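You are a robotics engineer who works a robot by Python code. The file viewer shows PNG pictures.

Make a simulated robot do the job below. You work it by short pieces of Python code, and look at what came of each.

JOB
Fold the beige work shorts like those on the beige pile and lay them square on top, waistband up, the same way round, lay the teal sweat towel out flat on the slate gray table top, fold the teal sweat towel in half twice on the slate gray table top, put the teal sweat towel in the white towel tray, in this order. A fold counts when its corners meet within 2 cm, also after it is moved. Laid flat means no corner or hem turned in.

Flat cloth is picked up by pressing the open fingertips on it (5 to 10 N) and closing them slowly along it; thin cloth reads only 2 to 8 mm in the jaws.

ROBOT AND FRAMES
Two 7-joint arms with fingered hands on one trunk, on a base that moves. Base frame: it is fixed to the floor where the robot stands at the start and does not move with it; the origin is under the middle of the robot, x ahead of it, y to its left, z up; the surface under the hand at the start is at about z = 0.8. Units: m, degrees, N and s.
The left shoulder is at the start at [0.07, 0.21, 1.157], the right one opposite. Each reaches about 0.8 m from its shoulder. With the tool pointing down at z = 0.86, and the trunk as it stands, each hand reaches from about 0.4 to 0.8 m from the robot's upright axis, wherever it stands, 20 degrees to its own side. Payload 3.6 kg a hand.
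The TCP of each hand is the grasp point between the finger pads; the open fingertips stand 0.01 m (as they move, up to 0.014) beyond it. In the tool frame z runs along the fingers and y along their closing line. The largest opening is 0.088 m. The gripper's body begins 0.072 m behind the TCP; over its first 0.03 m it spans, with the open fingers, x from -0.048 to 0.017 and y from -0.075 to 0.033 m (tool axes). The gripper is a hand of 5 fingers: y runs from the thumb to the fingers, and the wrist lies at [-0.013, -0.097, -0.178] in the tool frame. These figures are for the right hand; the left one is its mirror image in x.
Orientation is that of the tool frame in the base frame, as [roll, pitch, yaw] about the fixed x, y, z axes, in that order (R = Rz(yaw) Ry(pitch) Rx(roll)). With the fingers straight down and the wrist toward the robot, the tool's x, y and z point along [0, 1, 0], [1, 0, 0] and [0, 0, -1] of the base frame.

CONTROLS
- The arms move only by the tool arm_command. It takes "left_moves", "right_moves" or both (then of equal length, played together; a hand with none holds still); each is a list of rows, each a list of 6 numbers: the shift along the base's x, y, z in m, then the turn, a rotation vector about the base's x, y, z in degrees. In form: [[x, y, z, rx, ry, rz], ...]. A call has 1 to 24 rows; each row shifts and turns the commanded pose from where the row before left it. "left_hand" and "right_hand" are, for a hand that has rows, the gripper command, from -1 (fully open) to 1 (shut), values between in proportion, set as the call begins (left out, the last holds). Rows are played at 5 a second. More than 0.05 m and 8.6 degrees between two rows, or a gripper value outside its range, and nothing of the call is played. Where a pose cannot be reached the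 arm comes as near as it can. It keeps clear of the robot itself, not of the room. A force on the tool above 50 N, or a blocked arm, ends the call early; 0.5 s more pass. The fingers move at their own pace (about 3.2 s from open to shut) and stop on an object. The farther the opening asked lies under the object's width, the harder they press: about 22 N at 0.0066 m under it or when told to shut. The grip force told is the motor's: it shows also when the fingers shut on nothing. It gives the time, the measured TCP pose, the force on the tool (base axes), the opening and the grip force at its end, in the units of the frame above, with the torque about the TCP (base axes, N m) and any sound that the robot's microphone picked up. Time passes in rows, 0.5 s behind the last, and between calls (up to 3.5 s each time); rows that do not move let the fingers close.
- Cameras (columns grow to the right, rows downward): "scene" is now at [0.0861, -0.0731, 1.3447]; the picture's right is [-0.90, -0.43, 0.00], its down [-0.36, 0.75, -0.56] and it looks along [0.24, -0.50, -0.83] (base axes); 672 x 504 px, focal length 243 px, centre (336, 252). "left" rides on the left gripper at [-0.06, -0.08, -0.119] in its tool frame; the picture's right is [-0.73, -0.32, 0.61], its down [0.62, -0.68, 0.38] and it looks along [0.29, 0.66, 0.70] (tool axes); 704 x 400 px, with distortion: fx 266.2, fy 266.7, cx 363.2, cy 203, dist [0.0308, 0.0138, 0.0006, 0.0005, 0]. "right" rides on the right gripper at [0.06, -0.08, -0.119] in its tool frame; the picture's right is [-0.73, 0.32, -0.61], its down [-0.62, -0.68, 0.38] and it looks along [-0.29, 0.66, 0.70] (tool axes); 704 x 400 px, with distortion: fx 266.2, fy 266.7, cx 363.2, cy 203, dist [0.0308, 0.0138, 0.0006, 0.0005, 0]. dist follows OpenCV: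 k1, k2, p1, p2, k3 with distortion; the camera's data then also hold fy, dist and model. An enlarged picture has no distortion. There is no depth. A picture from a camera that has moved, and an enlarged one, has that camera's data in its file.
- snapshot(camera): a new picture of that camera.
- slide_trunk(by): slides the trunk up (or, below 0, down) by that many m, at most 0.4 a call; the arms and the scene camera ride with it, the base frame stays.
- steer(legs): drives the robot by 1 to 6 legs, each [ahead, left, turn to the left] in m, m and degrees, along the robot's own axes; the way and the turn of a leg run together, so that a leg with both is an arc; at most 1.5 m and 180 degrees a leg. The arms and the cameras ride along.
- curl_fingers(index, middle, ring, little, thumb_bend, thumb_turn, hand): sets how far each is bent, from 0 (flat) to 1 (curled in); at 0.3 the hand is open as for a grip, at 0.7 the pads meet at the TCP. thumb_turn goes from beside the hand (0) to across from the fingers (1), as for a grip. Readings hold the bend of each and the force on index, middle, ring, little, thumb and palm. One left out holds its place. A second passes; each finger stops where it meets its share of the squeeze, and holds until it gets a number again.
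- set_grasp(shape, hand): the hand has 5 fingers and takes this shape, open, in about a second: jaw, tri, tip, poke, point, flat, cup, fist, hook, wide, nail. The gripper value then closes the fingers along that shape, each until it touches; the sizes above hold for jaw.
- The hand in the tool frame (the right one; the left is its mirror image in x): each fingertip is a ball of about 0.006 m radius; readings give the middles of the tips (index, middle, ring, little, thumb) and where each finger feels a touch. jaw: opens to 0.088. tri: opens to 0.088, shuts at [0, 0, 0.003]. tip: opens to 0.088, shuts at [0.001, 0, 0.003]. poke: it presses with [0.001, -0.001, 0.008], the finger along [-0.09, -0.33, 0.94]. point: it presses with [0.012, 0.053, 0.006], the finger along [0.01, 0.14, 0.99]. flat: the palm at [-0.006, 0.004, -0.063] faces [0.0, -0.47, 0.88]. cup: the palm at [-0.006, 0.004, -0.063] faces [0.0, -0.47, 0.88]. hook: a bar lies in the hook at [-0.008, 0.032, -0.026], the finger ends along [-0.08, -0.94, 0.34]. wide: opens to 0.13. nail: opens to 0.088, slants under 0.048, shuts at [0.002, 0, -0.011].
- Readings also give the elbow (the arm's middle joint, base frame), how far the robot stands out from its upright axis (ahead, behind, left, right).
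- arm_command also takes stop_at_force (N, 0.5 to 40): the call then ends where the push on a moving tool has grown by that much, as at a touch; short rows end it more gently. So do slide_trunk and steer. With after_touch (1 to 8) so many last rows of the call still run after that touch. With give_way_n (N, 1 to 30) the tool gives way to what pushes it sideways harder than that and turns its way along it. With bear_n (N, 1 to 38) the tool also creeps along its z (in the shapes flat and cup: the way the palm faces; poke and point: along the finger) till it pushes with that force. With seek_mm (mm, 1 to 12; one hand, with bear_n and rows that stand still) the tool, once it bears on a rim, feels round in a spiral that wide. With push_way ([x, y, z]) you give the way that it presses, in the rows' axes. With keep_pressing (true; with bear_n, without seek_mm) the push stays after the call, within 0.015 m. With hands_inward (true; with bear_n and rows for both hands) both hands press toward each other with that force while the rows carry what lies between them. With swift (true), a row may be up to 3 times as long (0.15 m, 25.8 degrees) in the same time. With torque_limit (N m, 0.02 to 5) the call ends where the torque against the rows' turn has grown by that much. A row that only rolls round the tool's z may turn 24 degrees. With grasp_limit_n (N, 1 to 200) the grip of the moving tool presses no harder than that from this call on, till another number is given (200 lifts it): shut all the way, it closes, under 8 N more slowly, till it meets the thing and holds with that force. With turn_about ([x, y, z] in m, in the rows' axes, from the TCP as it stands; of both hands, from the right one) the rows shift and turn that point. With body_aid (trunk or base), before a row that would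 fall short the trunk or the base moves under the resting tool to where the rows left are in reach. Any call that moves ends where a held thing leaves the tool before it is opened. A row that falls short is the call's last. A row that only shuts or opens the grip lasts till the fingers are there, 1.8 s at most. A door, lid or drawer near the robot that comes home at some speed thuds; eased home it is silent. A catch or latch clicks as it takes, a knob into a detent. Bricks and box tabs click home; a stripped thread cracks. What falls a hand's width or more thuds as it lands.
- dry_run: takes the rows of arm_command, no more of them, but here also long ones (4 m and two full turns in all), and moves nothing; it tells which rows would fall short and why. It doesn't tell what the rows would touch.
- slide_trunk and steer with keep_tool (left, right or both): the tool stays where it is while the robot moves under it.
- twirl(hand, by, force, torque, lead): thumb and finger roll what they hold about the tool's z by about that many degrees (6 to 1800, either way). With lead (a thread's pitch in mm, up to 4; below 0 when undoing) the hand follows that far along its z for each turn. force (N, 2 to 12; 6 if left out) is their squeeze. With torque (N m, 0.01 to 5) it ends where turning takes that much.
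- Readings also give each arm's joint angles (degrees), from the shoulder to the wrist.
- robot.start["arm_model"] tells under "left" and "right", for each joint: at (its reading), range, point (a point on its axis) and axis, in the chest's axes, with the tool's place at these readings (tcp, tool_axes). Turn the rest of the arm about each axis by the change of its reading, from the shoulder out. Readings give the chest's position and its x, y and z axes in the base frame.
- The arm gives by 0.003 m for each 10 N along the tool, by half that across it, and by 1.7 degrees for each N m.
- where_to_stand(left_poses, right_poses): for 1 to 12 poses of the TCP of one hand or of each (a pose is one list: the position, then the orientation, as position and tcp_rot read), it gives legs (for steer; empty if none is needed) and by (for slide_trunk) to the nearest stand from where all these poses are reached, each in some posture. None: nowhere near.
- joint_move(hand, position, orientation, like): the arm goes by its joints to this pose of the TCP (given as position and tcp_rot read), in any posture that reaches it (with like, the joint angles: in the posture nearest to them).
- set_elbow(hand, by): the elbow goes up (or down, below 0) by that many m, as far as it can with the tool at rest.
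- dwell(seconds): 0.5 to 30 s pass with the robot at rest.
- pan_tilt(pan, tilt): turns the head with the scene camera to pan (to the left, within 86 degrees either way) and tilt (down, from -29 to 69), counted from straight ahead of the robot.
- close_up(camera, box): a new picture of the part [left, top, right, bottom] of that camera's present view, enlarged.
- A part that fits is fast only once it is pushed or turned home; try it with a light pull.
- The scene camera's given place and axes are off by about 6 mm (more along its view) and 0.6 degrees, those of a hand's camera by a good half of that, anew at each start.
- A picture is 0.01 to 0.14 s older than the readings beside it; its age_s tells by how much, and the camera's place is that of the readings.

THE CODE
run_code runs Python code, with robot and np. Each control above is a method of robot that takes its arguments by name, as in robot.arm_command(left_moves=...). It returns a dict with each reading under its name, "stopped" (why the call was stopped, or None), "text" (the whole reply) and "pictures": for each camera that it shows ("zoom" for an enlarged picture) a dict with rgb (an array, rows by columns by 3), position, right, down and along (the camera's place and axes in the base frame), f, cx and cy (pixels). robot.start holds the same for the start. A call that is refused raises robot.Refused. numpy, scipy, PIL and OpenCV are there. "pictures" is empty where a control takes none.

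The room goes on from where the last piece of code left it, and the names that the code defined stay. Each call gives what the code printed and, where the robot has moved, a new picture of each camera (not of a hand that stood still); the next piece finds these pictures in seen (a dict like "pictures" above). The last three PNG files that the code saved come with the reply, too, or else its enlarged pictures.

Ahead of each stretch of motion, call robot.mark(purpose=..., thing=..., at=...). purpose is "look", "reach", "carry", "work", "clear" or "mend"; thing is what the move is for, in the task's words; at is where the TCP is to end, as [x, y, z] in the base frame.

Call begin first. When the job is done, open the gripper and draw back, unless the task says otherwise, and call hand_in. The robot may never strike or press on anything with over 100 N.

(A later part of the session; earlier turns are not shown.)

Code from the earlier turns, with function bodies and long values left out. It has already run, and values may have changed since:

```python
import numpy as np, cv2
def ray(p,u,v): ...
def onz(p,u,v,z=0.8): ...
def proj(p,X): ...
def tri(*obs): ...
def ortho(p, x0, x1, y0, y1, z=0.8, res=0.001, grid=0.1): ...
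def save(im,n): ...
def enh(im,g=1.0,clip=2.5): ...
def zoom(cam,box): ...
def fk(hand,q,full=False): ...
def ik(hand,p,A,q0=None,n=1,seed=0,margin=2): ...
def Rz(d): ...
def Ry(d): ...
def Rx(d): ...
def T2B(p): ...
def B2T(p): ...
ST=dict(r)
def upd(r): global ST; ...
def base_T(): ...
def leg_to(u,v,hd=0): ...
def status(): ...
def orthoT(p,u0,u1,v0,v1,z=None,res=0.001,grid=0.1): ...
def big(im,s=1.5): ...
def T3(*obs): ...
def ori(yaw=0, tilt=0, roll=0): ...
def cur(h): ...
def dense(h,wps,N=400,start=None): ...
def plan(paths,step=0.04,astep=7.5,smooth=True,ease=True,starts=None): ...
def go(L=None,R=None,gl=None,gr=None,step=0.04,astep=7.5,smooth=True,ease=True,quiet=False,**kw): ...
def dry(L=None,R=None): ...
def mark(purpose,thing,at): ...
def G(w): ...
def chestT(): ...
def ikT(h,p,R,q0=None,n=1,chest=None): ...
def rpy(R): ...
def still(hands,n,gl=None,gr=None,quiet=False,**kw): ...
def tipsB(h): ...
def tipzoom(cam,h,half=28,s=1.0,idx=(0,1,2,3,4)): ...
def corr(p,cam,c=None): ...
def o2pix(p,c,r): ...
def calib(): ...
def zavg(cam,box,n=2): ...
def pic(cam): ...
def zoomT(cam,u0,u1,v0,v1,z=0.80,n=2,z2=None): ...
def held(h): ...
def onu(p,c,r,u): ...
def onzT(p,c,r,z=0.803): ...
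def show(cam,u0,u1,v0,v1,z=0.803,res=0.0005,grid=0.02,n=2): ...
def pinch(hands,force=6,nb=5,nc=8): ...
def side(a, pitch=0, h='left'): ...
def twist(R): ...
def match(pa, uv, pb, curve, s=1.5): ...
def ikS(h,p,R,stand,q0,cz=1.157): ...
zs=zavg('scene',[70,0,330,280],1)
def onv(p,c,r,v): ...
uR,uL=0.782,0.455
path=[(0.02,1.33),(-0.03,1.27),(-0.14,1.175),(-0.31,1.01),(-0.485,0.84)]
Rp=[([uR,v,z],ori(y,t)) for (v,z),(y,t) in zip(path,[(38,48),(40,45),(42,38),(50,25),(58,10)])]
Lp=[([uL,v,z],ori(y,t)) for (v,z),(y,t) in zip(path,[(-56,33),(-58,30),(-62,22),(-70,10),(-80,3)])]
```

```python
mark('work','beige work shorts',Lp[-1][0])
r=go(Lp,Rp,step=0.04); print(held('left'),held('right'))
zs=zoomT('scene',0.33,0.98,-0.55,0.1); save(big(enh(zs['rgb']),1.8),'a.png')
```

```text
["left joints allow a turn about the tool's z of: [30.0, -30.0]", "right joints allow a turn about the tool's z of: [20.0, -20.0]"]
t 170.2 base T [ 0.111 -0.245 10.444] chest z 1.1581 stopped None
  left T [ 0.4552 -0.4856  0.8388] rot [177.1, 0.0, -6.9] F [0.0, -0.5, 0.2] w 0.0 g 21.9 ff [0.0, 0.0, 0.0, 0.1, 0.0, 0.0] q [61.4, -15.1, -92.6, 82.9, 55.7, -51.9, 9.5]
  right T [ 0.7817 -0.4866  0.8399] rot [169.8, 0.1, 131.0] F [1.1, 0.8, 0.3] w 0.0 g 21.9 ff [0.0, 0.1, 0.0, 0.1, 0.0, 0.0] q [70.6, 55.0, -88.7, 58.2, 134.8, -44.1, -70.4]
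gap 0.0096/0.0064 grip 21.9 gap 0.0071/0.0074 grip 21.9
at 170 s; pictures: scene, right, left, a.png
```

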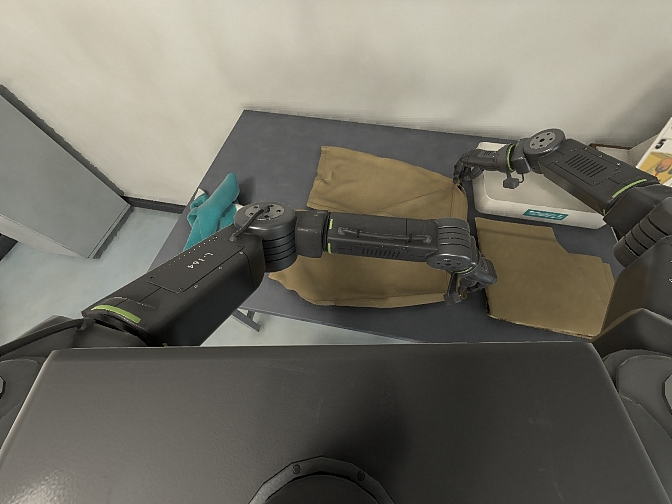

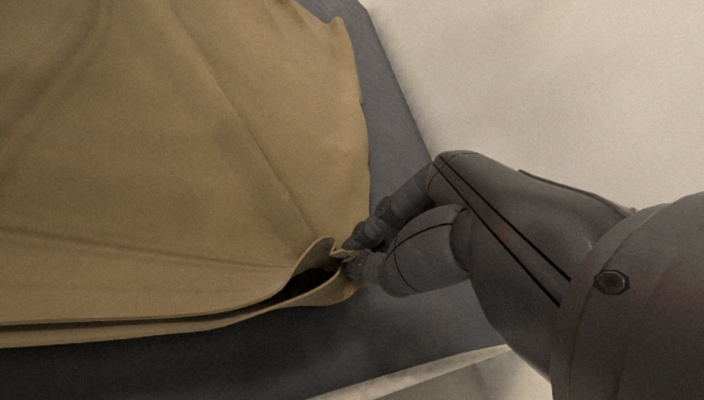

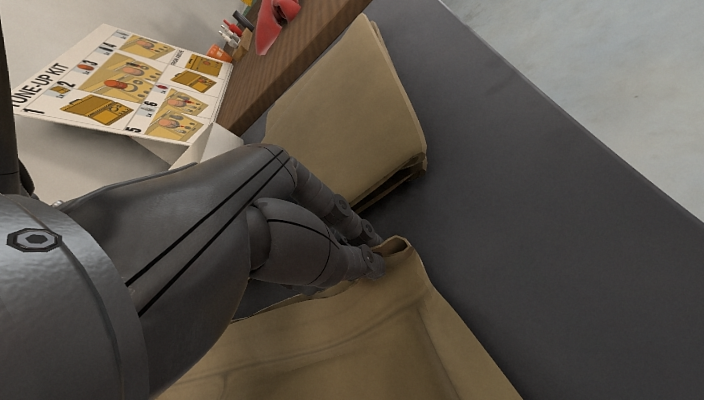

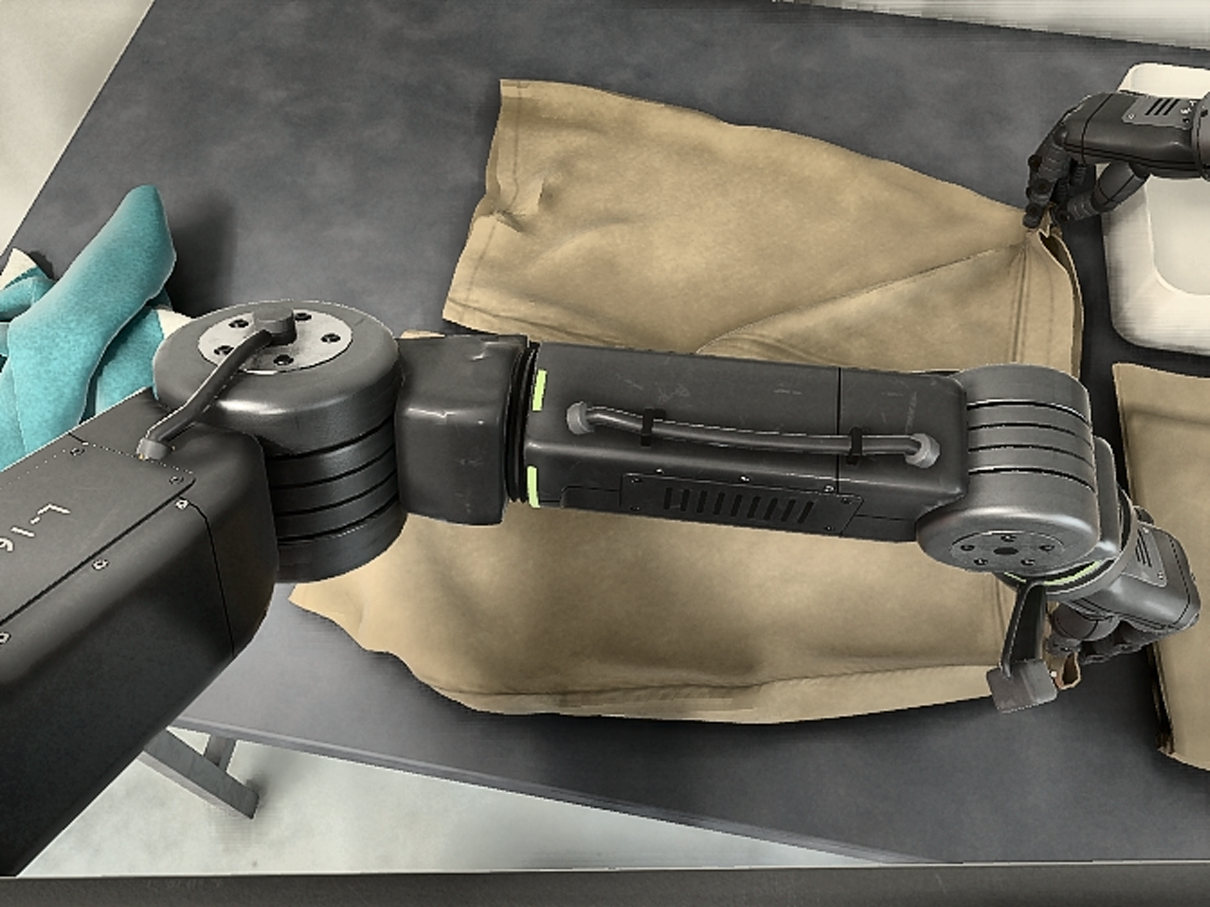

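```python
mark('clear','beige work shorts',[0.455,-0.485,0.83])
r=go([[uL,-0.487,0.826]],[[uR+0.006,-0.487,0.832]],gl=G(0.035),gr=G(0.035),quiet=True)
r=still('lr',2,quiet=True)
Lp=[([0.455,-0.49,0.89],ori(-78,3)),([0.50,-0.25,0.98],ori(-55,3)),([0.53,0.05,0.98],ori(-25,3))]
Rp=[([0.785,-0.485,0.89],ori(56,10)),([0.70,-0.52,0.97],ori(45,8)),([0.60,-0.55,0.98],ori(35,3))]
r=go(Lp,Rp,step=0.045)
zs=zoomT('scene',0.33,0.98,-0.55,0.1); save(big(enh(zs['rgb']),1.8),'a.png'); save(enh(orthoT(zs,0.32,0.98,-0.56,0.1,z=0.806,res=0.0007,grid=0.05)),'b.png')
```

```text
["left joints allow a turn about the tool's z of: [30.0, -30.0]", "right joints allow a turn about the tool's z of: [20.0, -20.0]"]
["left joints allow a turn about the tool's z of: [30.0, -30.0]", "right joints allow a turn about the tool's z of: [20.0, -20.0]"]
["left joints allow a turn about the tool's z of: [110.0, -40.0]", "right joints allow a turn about the tool's z of: [60.0, -60.0]"]
t 176.9 base T [ 0.111 -0.245 10.444] chest z 1.1575 stopped None
  left T [0.5295 0.0505 0.9804] rot [177.0, 0.2, 48.4] F [-0.1, -0.4, 0.2] w 0.0355 g 0.0 ff [0.0, 0.0, 0.1, 0.1, 0.0, 0.0] q [72.8, 73.5, -71.5, 125.5, 75.1, -55.9, 19.1]
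  right T [ 0.5997 -0.5491  0.9808] rot [177.2, 0.0, 108.6] F [1.3, 0.0, -0.1] w 0.0363 g 0.1 ff [0.0, 0.1, 0.0, 0.1, 0.0, 0.0] q [92.7, 99.0, -93.0, 119.8, 92.7, -50.1, -5.2]
at 177 s; pictures: scene, right, left, a.png, b.png
```

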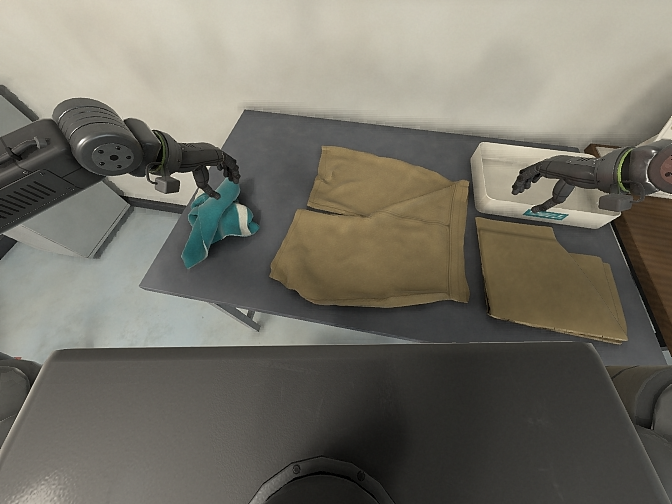

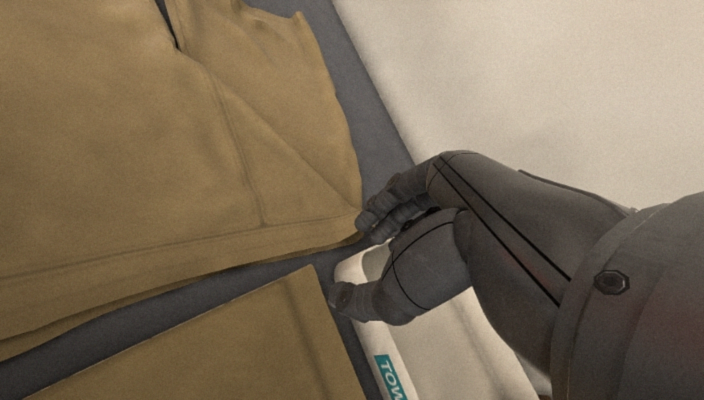

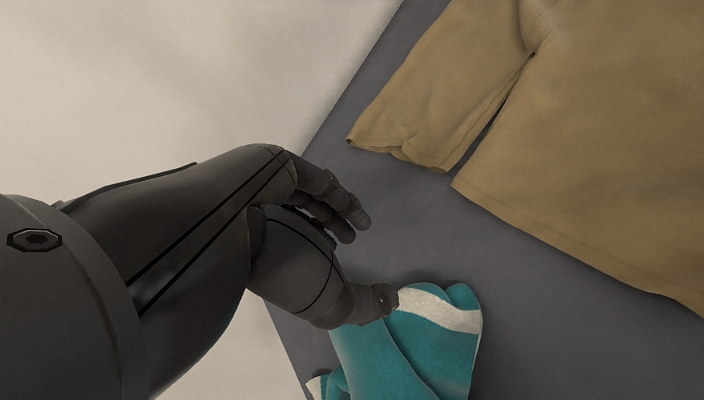

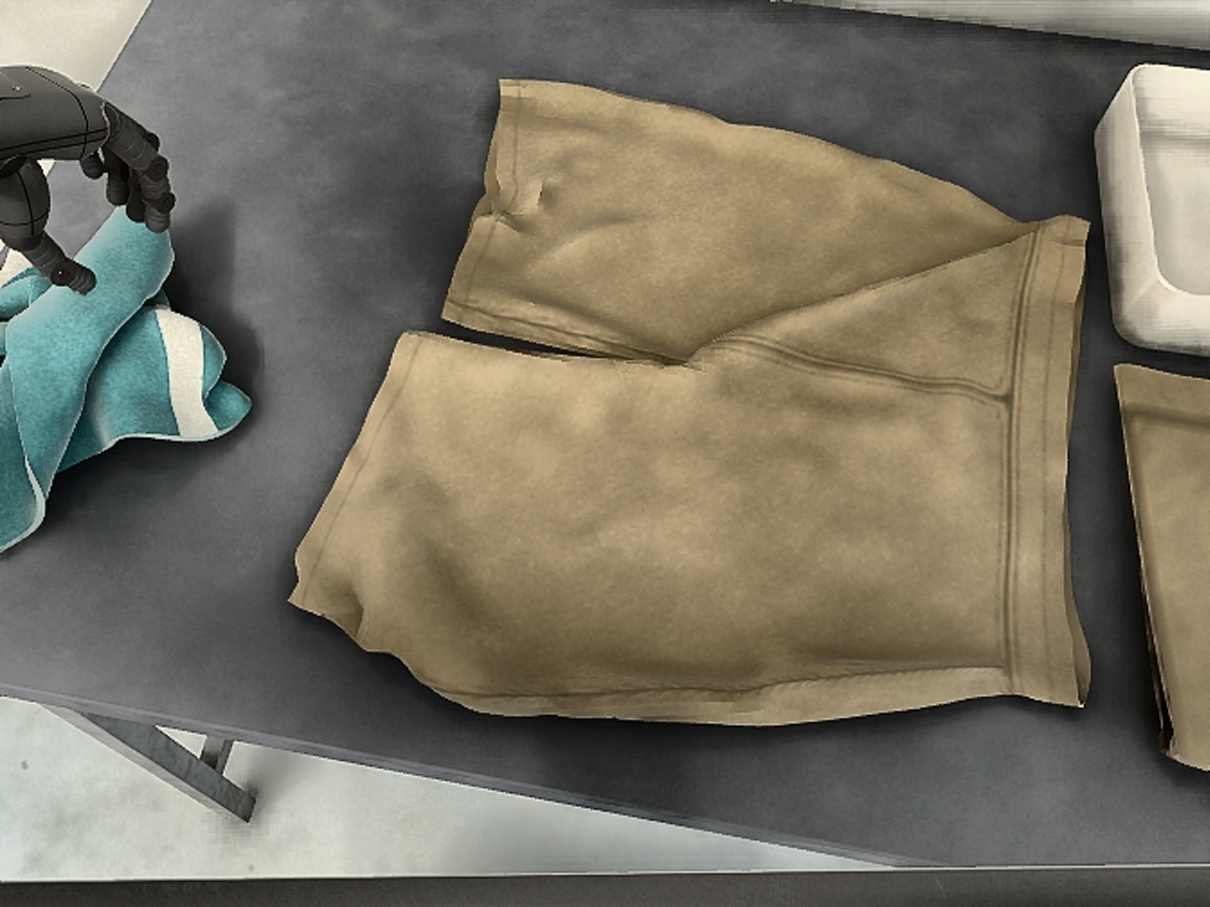

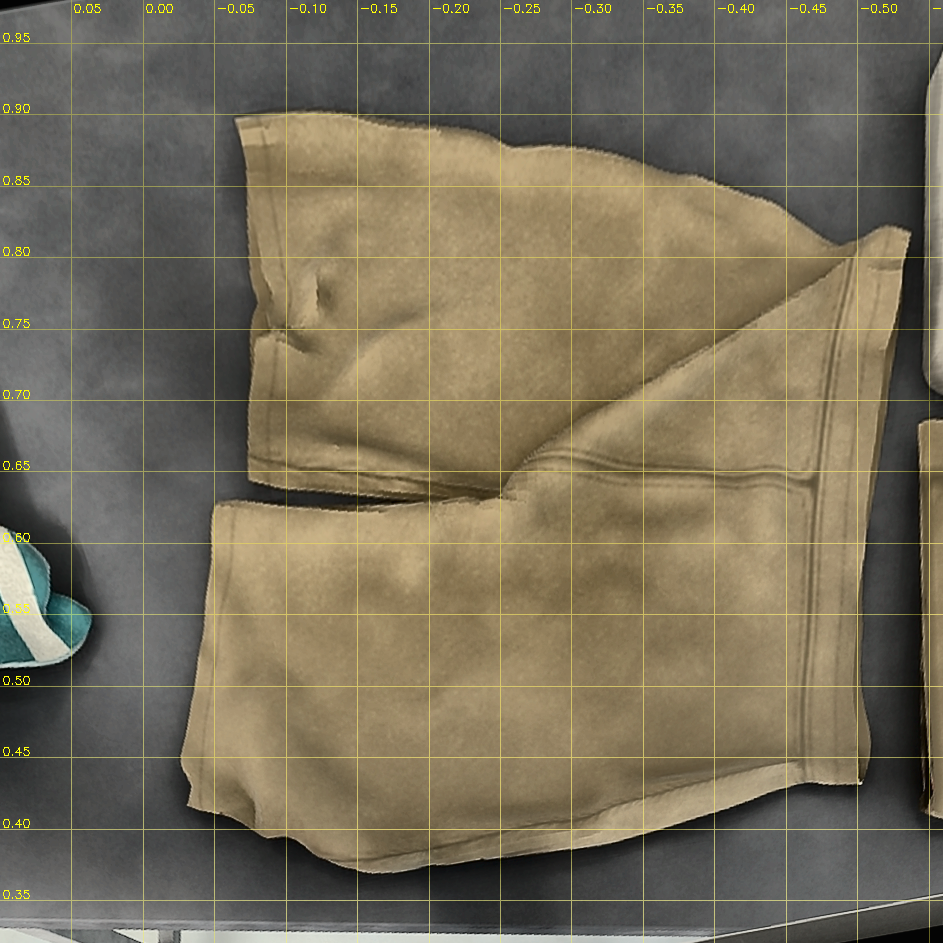

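```python
z1_=zoomT('scene',0.35,0.52,-0.22,0.0); z2_=zoomT('scene',0.58,0.85,-0.55,-0.2); z3_=zavg('left',[330,0,620,220])
save(big(enh(z1_['rgb']),1.6),'a.png'); save(big(enh(z2_['rgb']),1.8),'b.png'); save(big(enh(z3_['rgb']),1.8),'c.png')
```

```text
at 177 s; pictures: a.png, b.png, c.png
```

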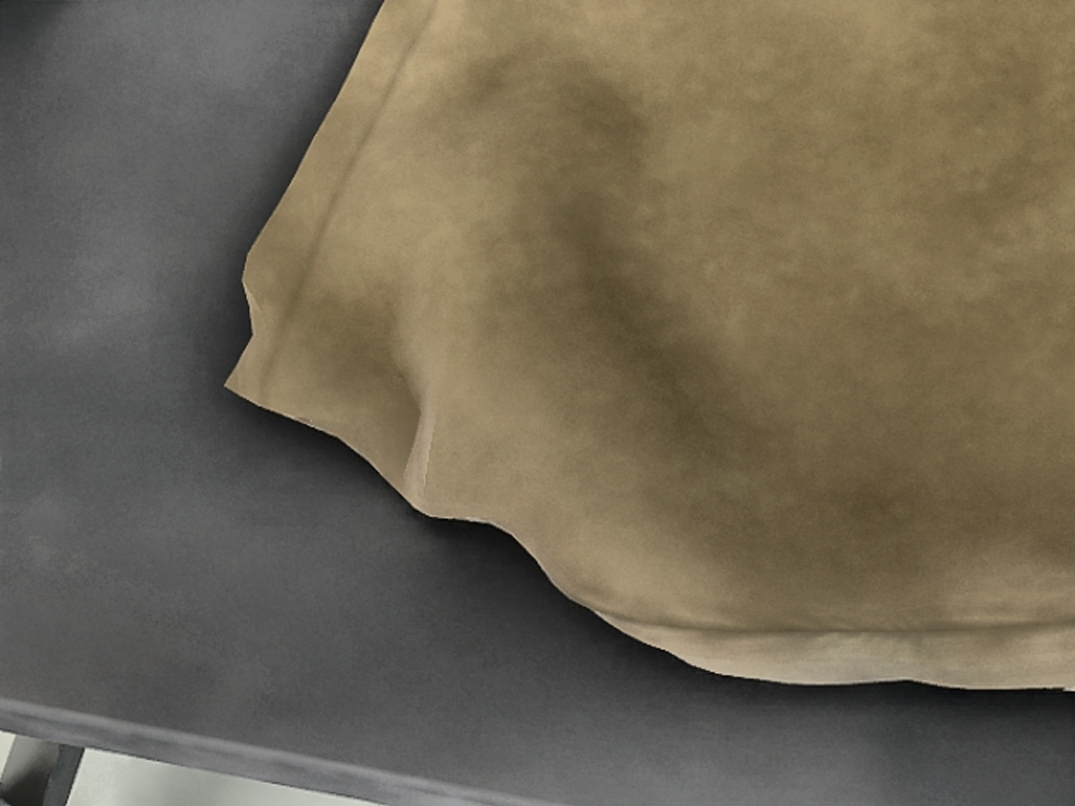

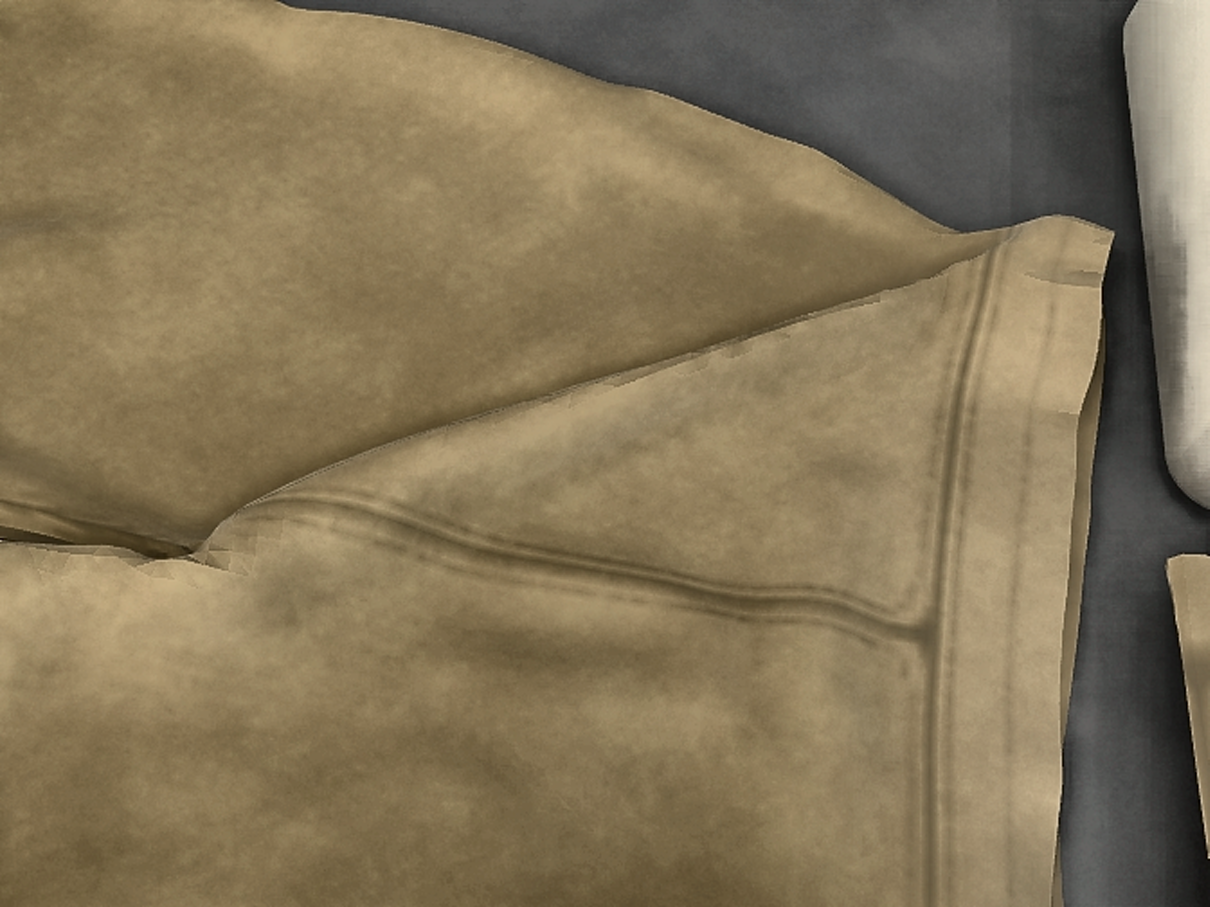

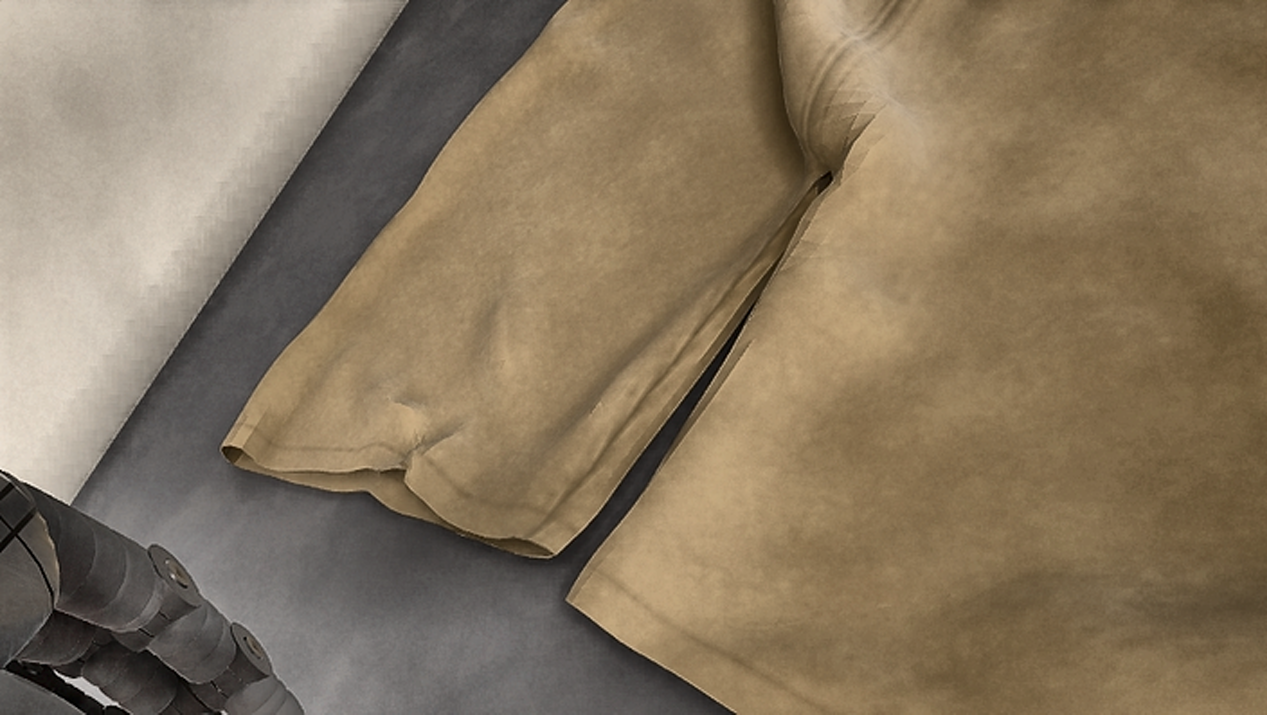

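```python
mark('reach','beige work shorts',[0.43,0.02,0.89])
r=upd(robot.steer(legs=[leg_to(0.105,-0.27,0)]))
Lp=[([0.42,0.03,0.88],ori(-65,3))]; Rp=[([0.45,-0.49,0.90],ori(30,3))]
r=dry(Lp,Rp)
r=go(Lp,Rp,step=0.04,gl=G(0.045),gr=G(0.04))
zl=zavg('left',[330,60,640,330]); save(big(enh(zl['rgb']),1.8),'a.png')
zr=zavg('right',[130,100,450,380]); save(big(enh(zr['rgb']),1.8),'b.png')
```

```text
right hand would fall short: row 5 (row 5: joint 4 at its end (1 is at the shoulder); short by 0.042 m and 1.0 degrees; the last pose is in reach with the trunk moved by 0.05 m; with body_aid the robot looks for a place from which the rows are in reach)
left fingertips at the last pose, as now bent (base frame): [[0.409, -0.118, 0.879], [0.422, -0.115, 0.879], [0.436, -0.114, 0.882], [0.449, -0.112, 0.892], [0.406, -0.069, 0.876]]
right fingertips at the last pose, as now bent (base frame): [[0.312, -0.59, 0.898], [0.314, -0.604, 0.898], [0.318, -0.617, 0.901], [0.322, -0.629, 0.911], [0.265, -0.606, 0.896]]
['right hand out of reach, approached as far as the arm can: row 6 (row 6: joint 4 at its end (1 is at the shoulder); short by 0.028 m and 1.0 degrees)', "left joints allow a turn about the tool's z of: [70.0, -20.0]", "right joints allow a turn about the tool's z of: [0.0, -210.0]"]
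t 180.0 base T [ 0.105 -0.274  0.144] chest z 1.1575 stopped None
  left T [0.4308 0.0216 0.8879] rot [177.1, 0.0, 10.5] F [0.2, -0.3, 0.4] w 0.044 g 0.1 ff [0.1, 0.1, 0.0, 0.0, 0.0, 0.0] q [57.7, 100.7, -82.5, 131.0, 110.2, -36.3, -50.6]
  right T [ 0.4673 -0.5266  0.9158] rot [177.2, -0.1, 102.1] F [0.8, 0.0, 0.1] w 0.0396 g 0.1 ff [0.1, 0.1, 0.0, 0.0, 0.0, 0.1] q [82.3, 94.4, -100.4, 143.9, 55.1, -43.2, 32.6]
at 180 s; pictures: scene, right, left, a.png, b.png
```

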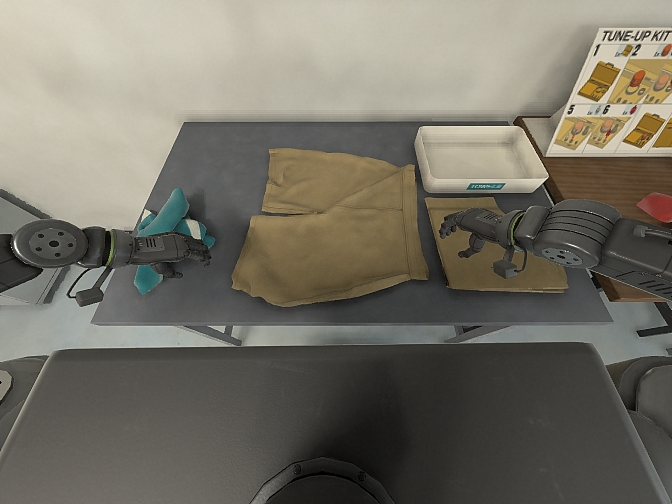

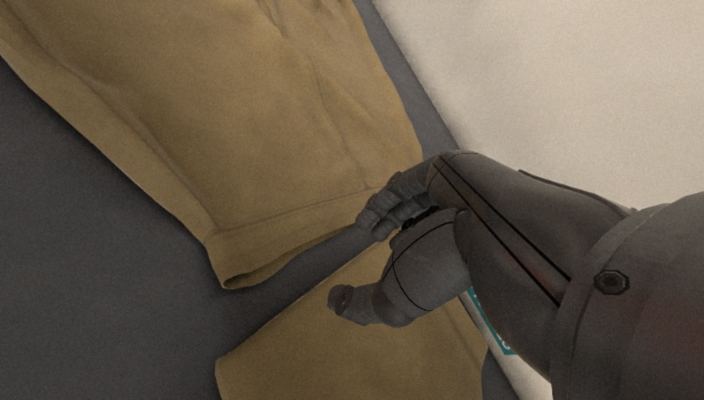

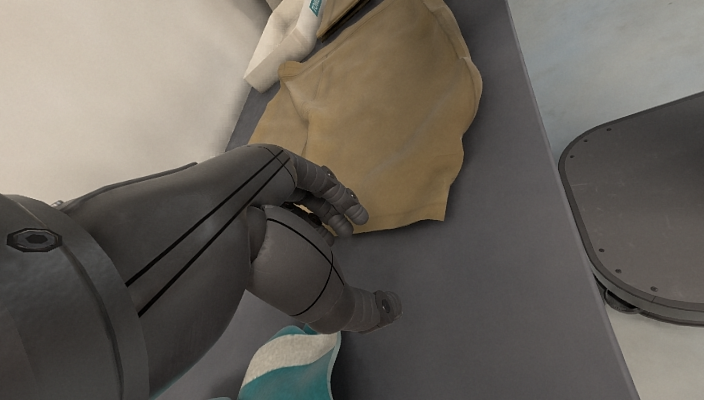

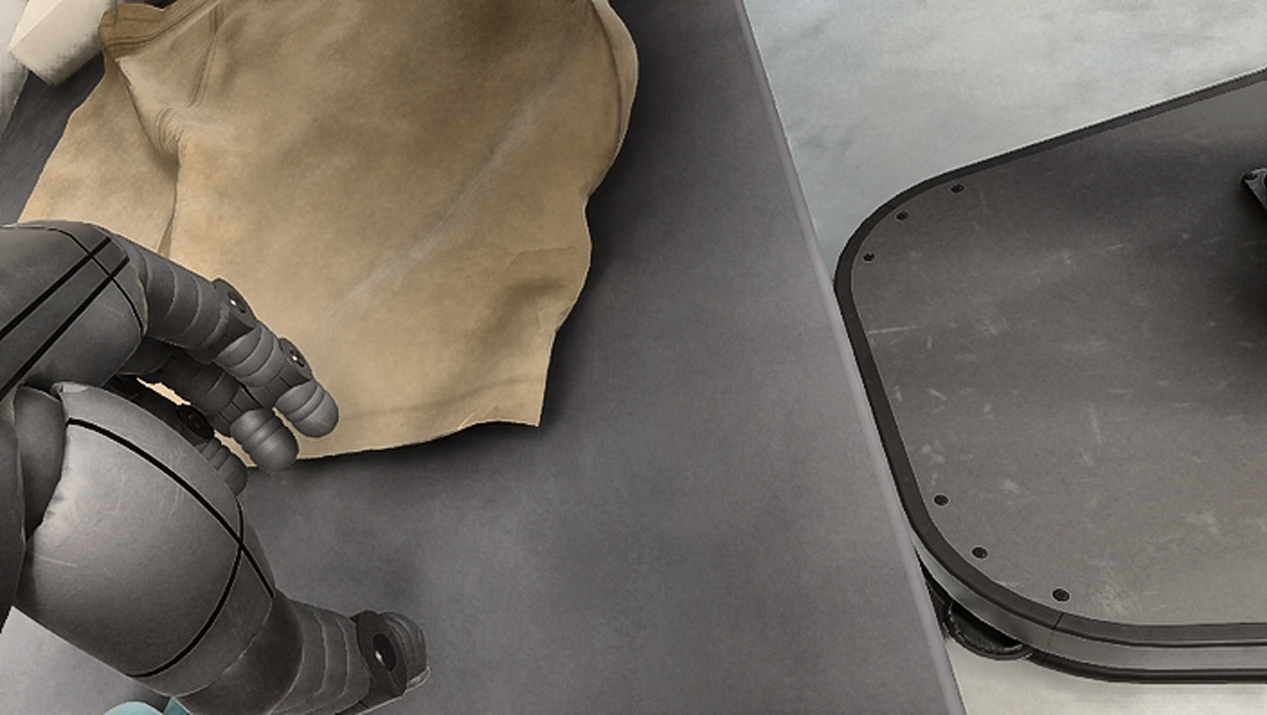

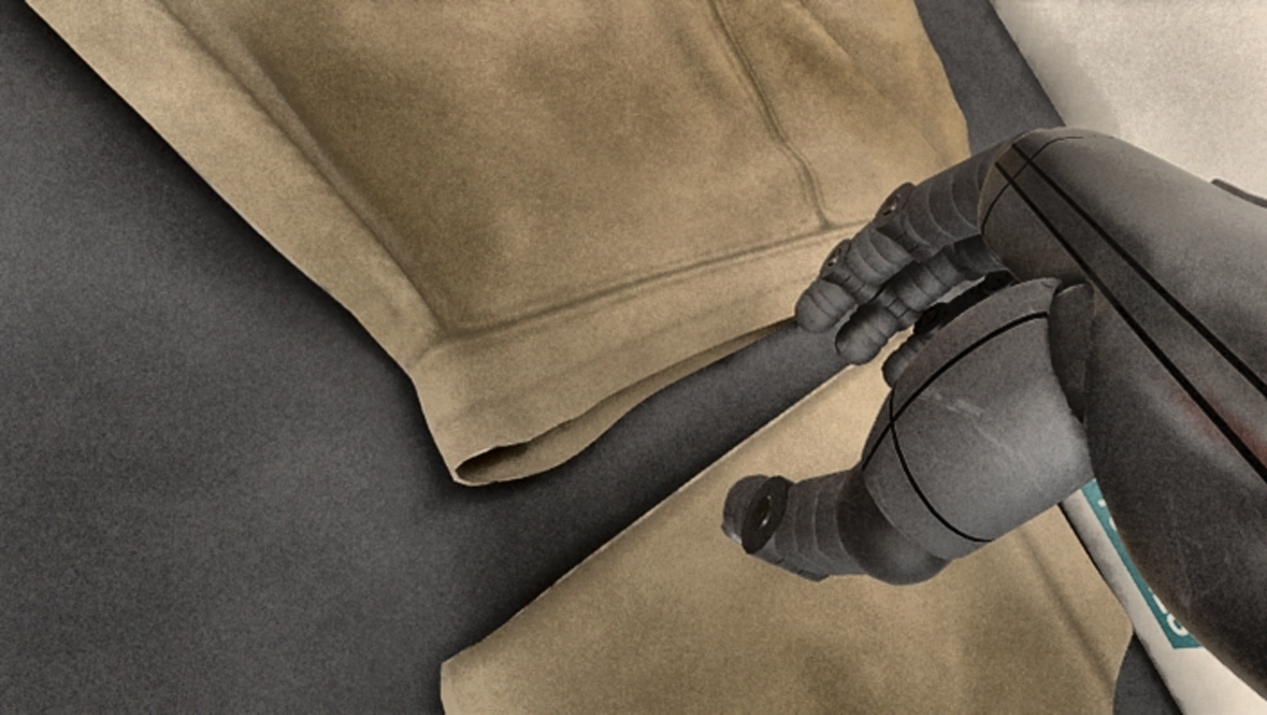

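```python
def safe(L=None,R=None,**kw):
    r=dry(L,R)
    if 'every row is in reach' not in r['text']: raise RuntimeError('not in reach')
    return go(L,R,**kw)
_dry=dry
def dry(L=None,R=None):
    import io,contextlib
    with contextlib.redirect_stdout(io.StringIO()): r=_dry(L,R)
    print('; '.join(l for l in r['text'].split('\n') if 'fingertips' not in l)[:700]); return r
mark('reach','beige work shorts',[0.372,-0.165,0.86])
r=upd(robot.steer(legs=[leg_to(0.0,-0.27,0)]))
zs=zoomT('scene',0.33,0.6,-0.55,0.02); save(enh(orthoT(zs,0.33,0.55,-0.55,0.02,z=0.806,res=0.0005,grid=0.02)),'a.png'); status()
```

```text
t 181.3 base T [ 0.002 -0.268 -0.356] chest z 1.1575 stopped None
  left T [0.3295 0.0253 0.8874] rot [177.2, 0.2, 10.5] F [0.1, -0.4, 0.3] w 0.044 g 0.0 ff [0.0, 0.0, 0.1, 0.1, 0.0, 0.1] q [57.7, 100.7, -82.4, 131.0, 110.1, -36.4, -50.4]
  right T [ 0.3654 -0.5231  0.9148] rot [177.4, -0.1, 102.0] F [1.2, -0.3, 0.0] w 0.0396 g 0.0 ff [0.0, 0.0, 0.0, 0.0, 0.0, 0.0] q [82.4, 94.3, -100.4, 143.9, 55.1, -43.2, 32.5]
at 181 s; pictures: scene, right, left, a.png
```

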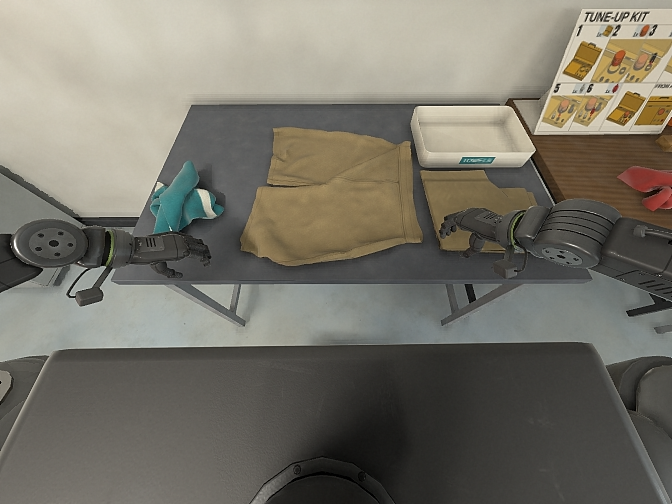

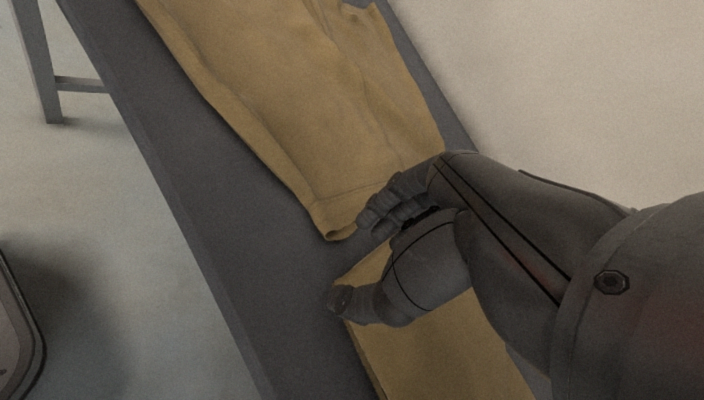

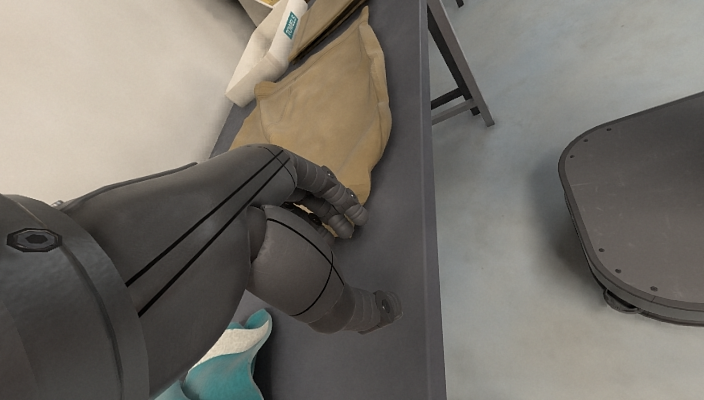

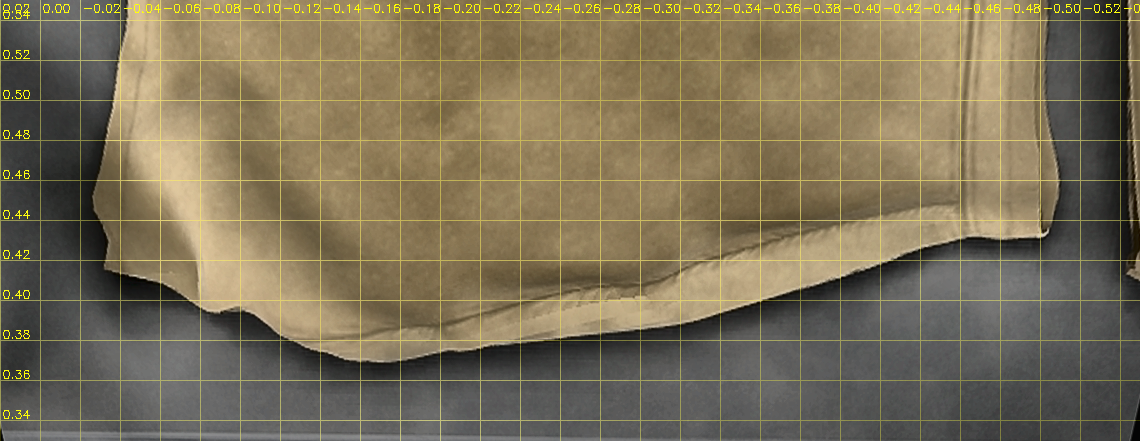

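```python
pl=[0.376,-0.160]; pr=[0.437,-0.481]
mark('reach','beige work shorts',pl+[0.812])
r=safe([([0.37,-0.11,0.875],ori(-30,5)),([pl[0]-0.002,pl[1]+0.003,0.845],ori(-12,5)),(pl+[0.817],ori(-10,5))],
       [([0.42,-0.49,0.88],ori(18,5)),([pr[0]-0.002,pr[1],0.845],ori(8,5)),(pr+[0.817],ori(8,5))],gl=G(0.036),gr=G(0.036),step=0.03,quiet=True)
r=pinch('lr')
```

```text
left hand would fall short: row 4, 5 (row 4: joint 4 at its end (1 is at the shoulder); short by 0.019 m and 5.0 degrees; another posture of the arm reaches the last pose; with body_aid the robot looks for a place from which the rows are in reach)
Traceback (most recent call last):
  File "code72", line 4, in <module>
    r=safe([([0.37,-0.11,0.875],ori(-30,5)),([pl[0]-0.002,pl[1]+0.003,0.845],ori(-12,5)),(pl+[0.817],ori(-10,5))],
  File "code71", line 4, in safe
    if 'every row is in reach' not in r['text']: raise RuntimeError('not in reach')
                                                 ^^^^^^^^^^^^^^^^^^^^^^^^^^^^^^^^^^
RuntimeError: not in reach
at 181 s; pictures: scene
```

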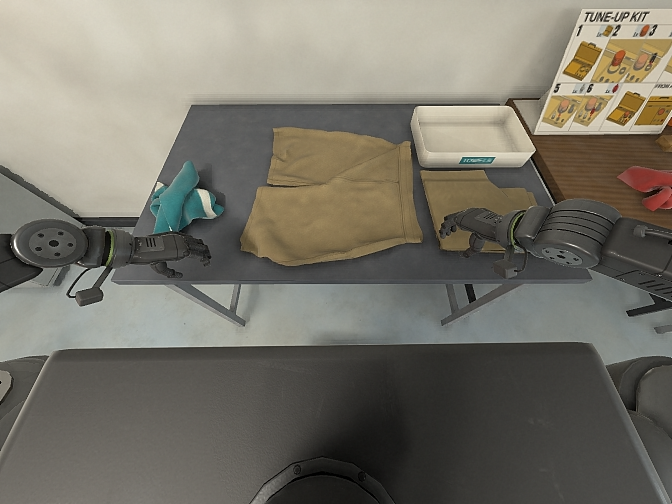

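```python
def tryp(h,poses,stand,cz=1.157):
    q=np.array(ST[h+'_joint angles']); out=[]
    for p,R in poses:
        e,q,el=ikS(h,p,R,stand,q,cz); out.append('%.1f(j4 %d j6 %d)'%(e,q[3],q[5]))
    return ' '.join(out)
for ub in (-0.03,-0.06,-0.09):
    print(ub,'L',tryp('left',[([0.376,-0.16,0.812],ori(-20,5)),([0.34,-0.16,0.92],ori(-30,5)),([0.36,-0.04,0.812],ori(-30,5)),([0.39,-0.04,0.98],ori(-40,5)),([0.44,-0.04,1.12],ori(-35,15))],(ub,-0.27,0)))
    print(ub,'R',tryp('right',[([0.437,-0.48,0.812],ori(10,5)),([0.43,-0.48,0.95],ori(20,5)),([0.45,-0.48,1.04],ori(20,10))],(ub,-0.27,0)))
```

```text
-0.03 L 0.0(j4 131 j6 -66) 2.0(j4 141 j6 -49) 0.0(j4 130 j6 -30) 0.0(j4 133 j6 -43) 0.0(j4 123 j6 -49)
-0.03 R 0.0(j4 121 j6 -51) 0.0(j4 131 j6 -54) 0.0(j4 129 j6 -59)
-0.06 L 0.0(j4 125 j6 -62) 0.0(j4 141 j6 -66) 0.0(j4 125 j6 -33) 0.0(j4 126 j6 -50) 0.0(j4 117 j6 -58)
-0.06 R 0.0(j4 115 j6 -47) 0.0(j4 125 j6 -51) 0.0(j4 123 j6 -56)
-0.09 L 0.0(j4 120 j6 -60) 0.0(j4 135 j6 -66) 0.0(j4 119 j6 -35) 0.0(j4 120 j6 -53) 0.0(j4 110 j6 -62)
-0.09 R 0.0(j4 109 j6 -45) 0.0(j4 118 j6 -50) 0.0(j4 116 j6 -55)
at 181 s; pictures: none, as the robot has not moved
```

```python
mark('reach','beige work shorts',pl+[0.812])
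r=upd(robot.steer(legs=[leg_to(-0.065,-0.27,0)]))
r=safe([([0.345,-0.10,0.875],ori(-35,5)),([pl[0]-0.002,pl[1]+0.003,0.845],ori(-17,5)),(pl+[0.817],ori(-15,5))],
       [([0.40,-0.49,0.885],ori(18,5)),([pr[0]-0.002,pr[1],0.845],ori(8,5)),(pr+[0.817],ori(8,5))],gl=G(0.036),gr=G(0.036),step=0.03,quiet=True)
r=pinch('lr')
```

```text
every row is in reach
["left joints allow a turn about the tool's z of: [240.0, -10.0]", "right joints allow a turn about the tool's z of: [110.0, -40.0]"]
["left joints allow a turn about the tool's z of: [240.0, -10.0]", "right joints allow a turn about the tool's z of: [110.0, -40.0]"]
pressed [('l', array([ 0.375 , -0.1609,  0.8119]), [-0.3, 0.4, 9.8]), ('r', array([ 0.4364, -0.481 ,  0.8116]), [0.7, -0.1, 7.7])]
["left joints allow a turn about the tool's z of: [240.0, -10.0]", "right joints allow a turn about the tool's z of: [110.0, -40.0]"]
left [ 0.3757 -0.1608  0.8113] [0.2, 0.1, 6.2] gap 0.0116/0.0112 grip 21.9
right [ 0.4373 -0.4808  0.8121] [0.0, 0.4, 6.0] gap 0.0116/0.0121 grip 22.5
at 191 s; pictures: scene, right, left
```

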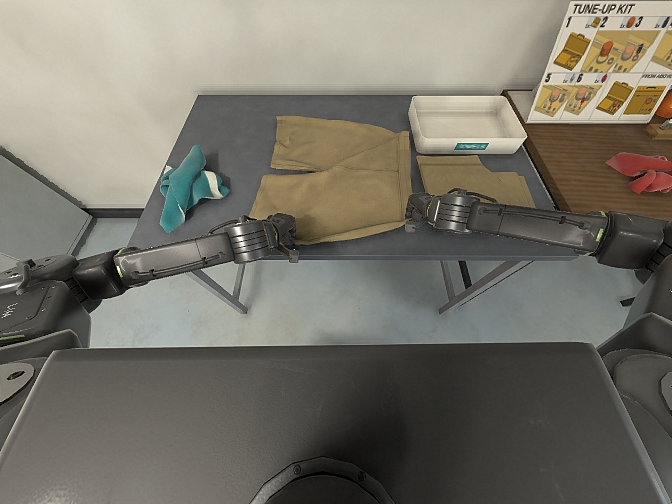

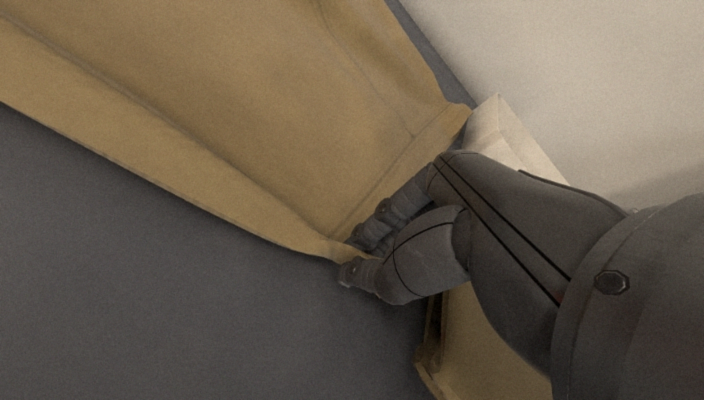

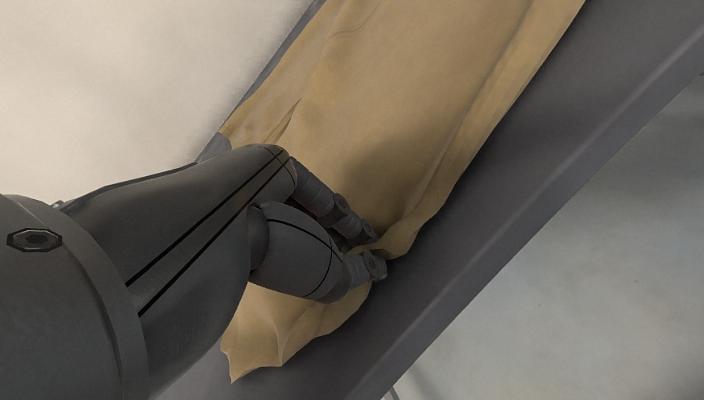

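```python
mark('mend','beige work shorts',[0.36,-0.168,0.925])
r=safe([([0.36,-0.168,0.925],ori(-20,5))],[([0.432,-0.481,0.88],ori(10,5))],step=0.025); print(held('left'),held('right'))
zs=zoomT('scene',0.33,0.95,-0.55,0.05); save(big(enh(zs['rgb']),1.8),'a.png')
```

```text
every row is in reach
["left joints allow a turn about the tool's z of: [220.0, -10.0]", "right joints allow a turn about the tool's z of: [30.0, -170.0]"]
t 192.3 base T [-0.067 -0.271  0.244] chest z 1.1584 stopped None
  left T [ 0.3601 -0.1685  0.9227] rot [175.0, 0.0, 53.0] F [0.6, -0.5, -1.2] w 0.0 g 21.8 ff [0.1, 0.1, 0.0, 0.0, 0.0, 0.0] q [61.5, 52.5, -75.1, 138.2, 35.1, -77.1, 63.8]
  right T [ 0.4321 -0.4809  0.8766] rot [175.0, -0.1, 83.3] F [1.2, 0.6, -0.9] w 0.0 g 21.7 ff [0.0, 0.1, 0.1, 0.1, 0.0, 0.1] q [76.0, 64.6, -96.4, 122.8, 35.0, -54.7, 67.3]
gap 0.0106/0.0102 grip 21.8 gap 0.0116/0.0135 grip 21.7
at 193 s; pictures: scene, right, left, a.png
```

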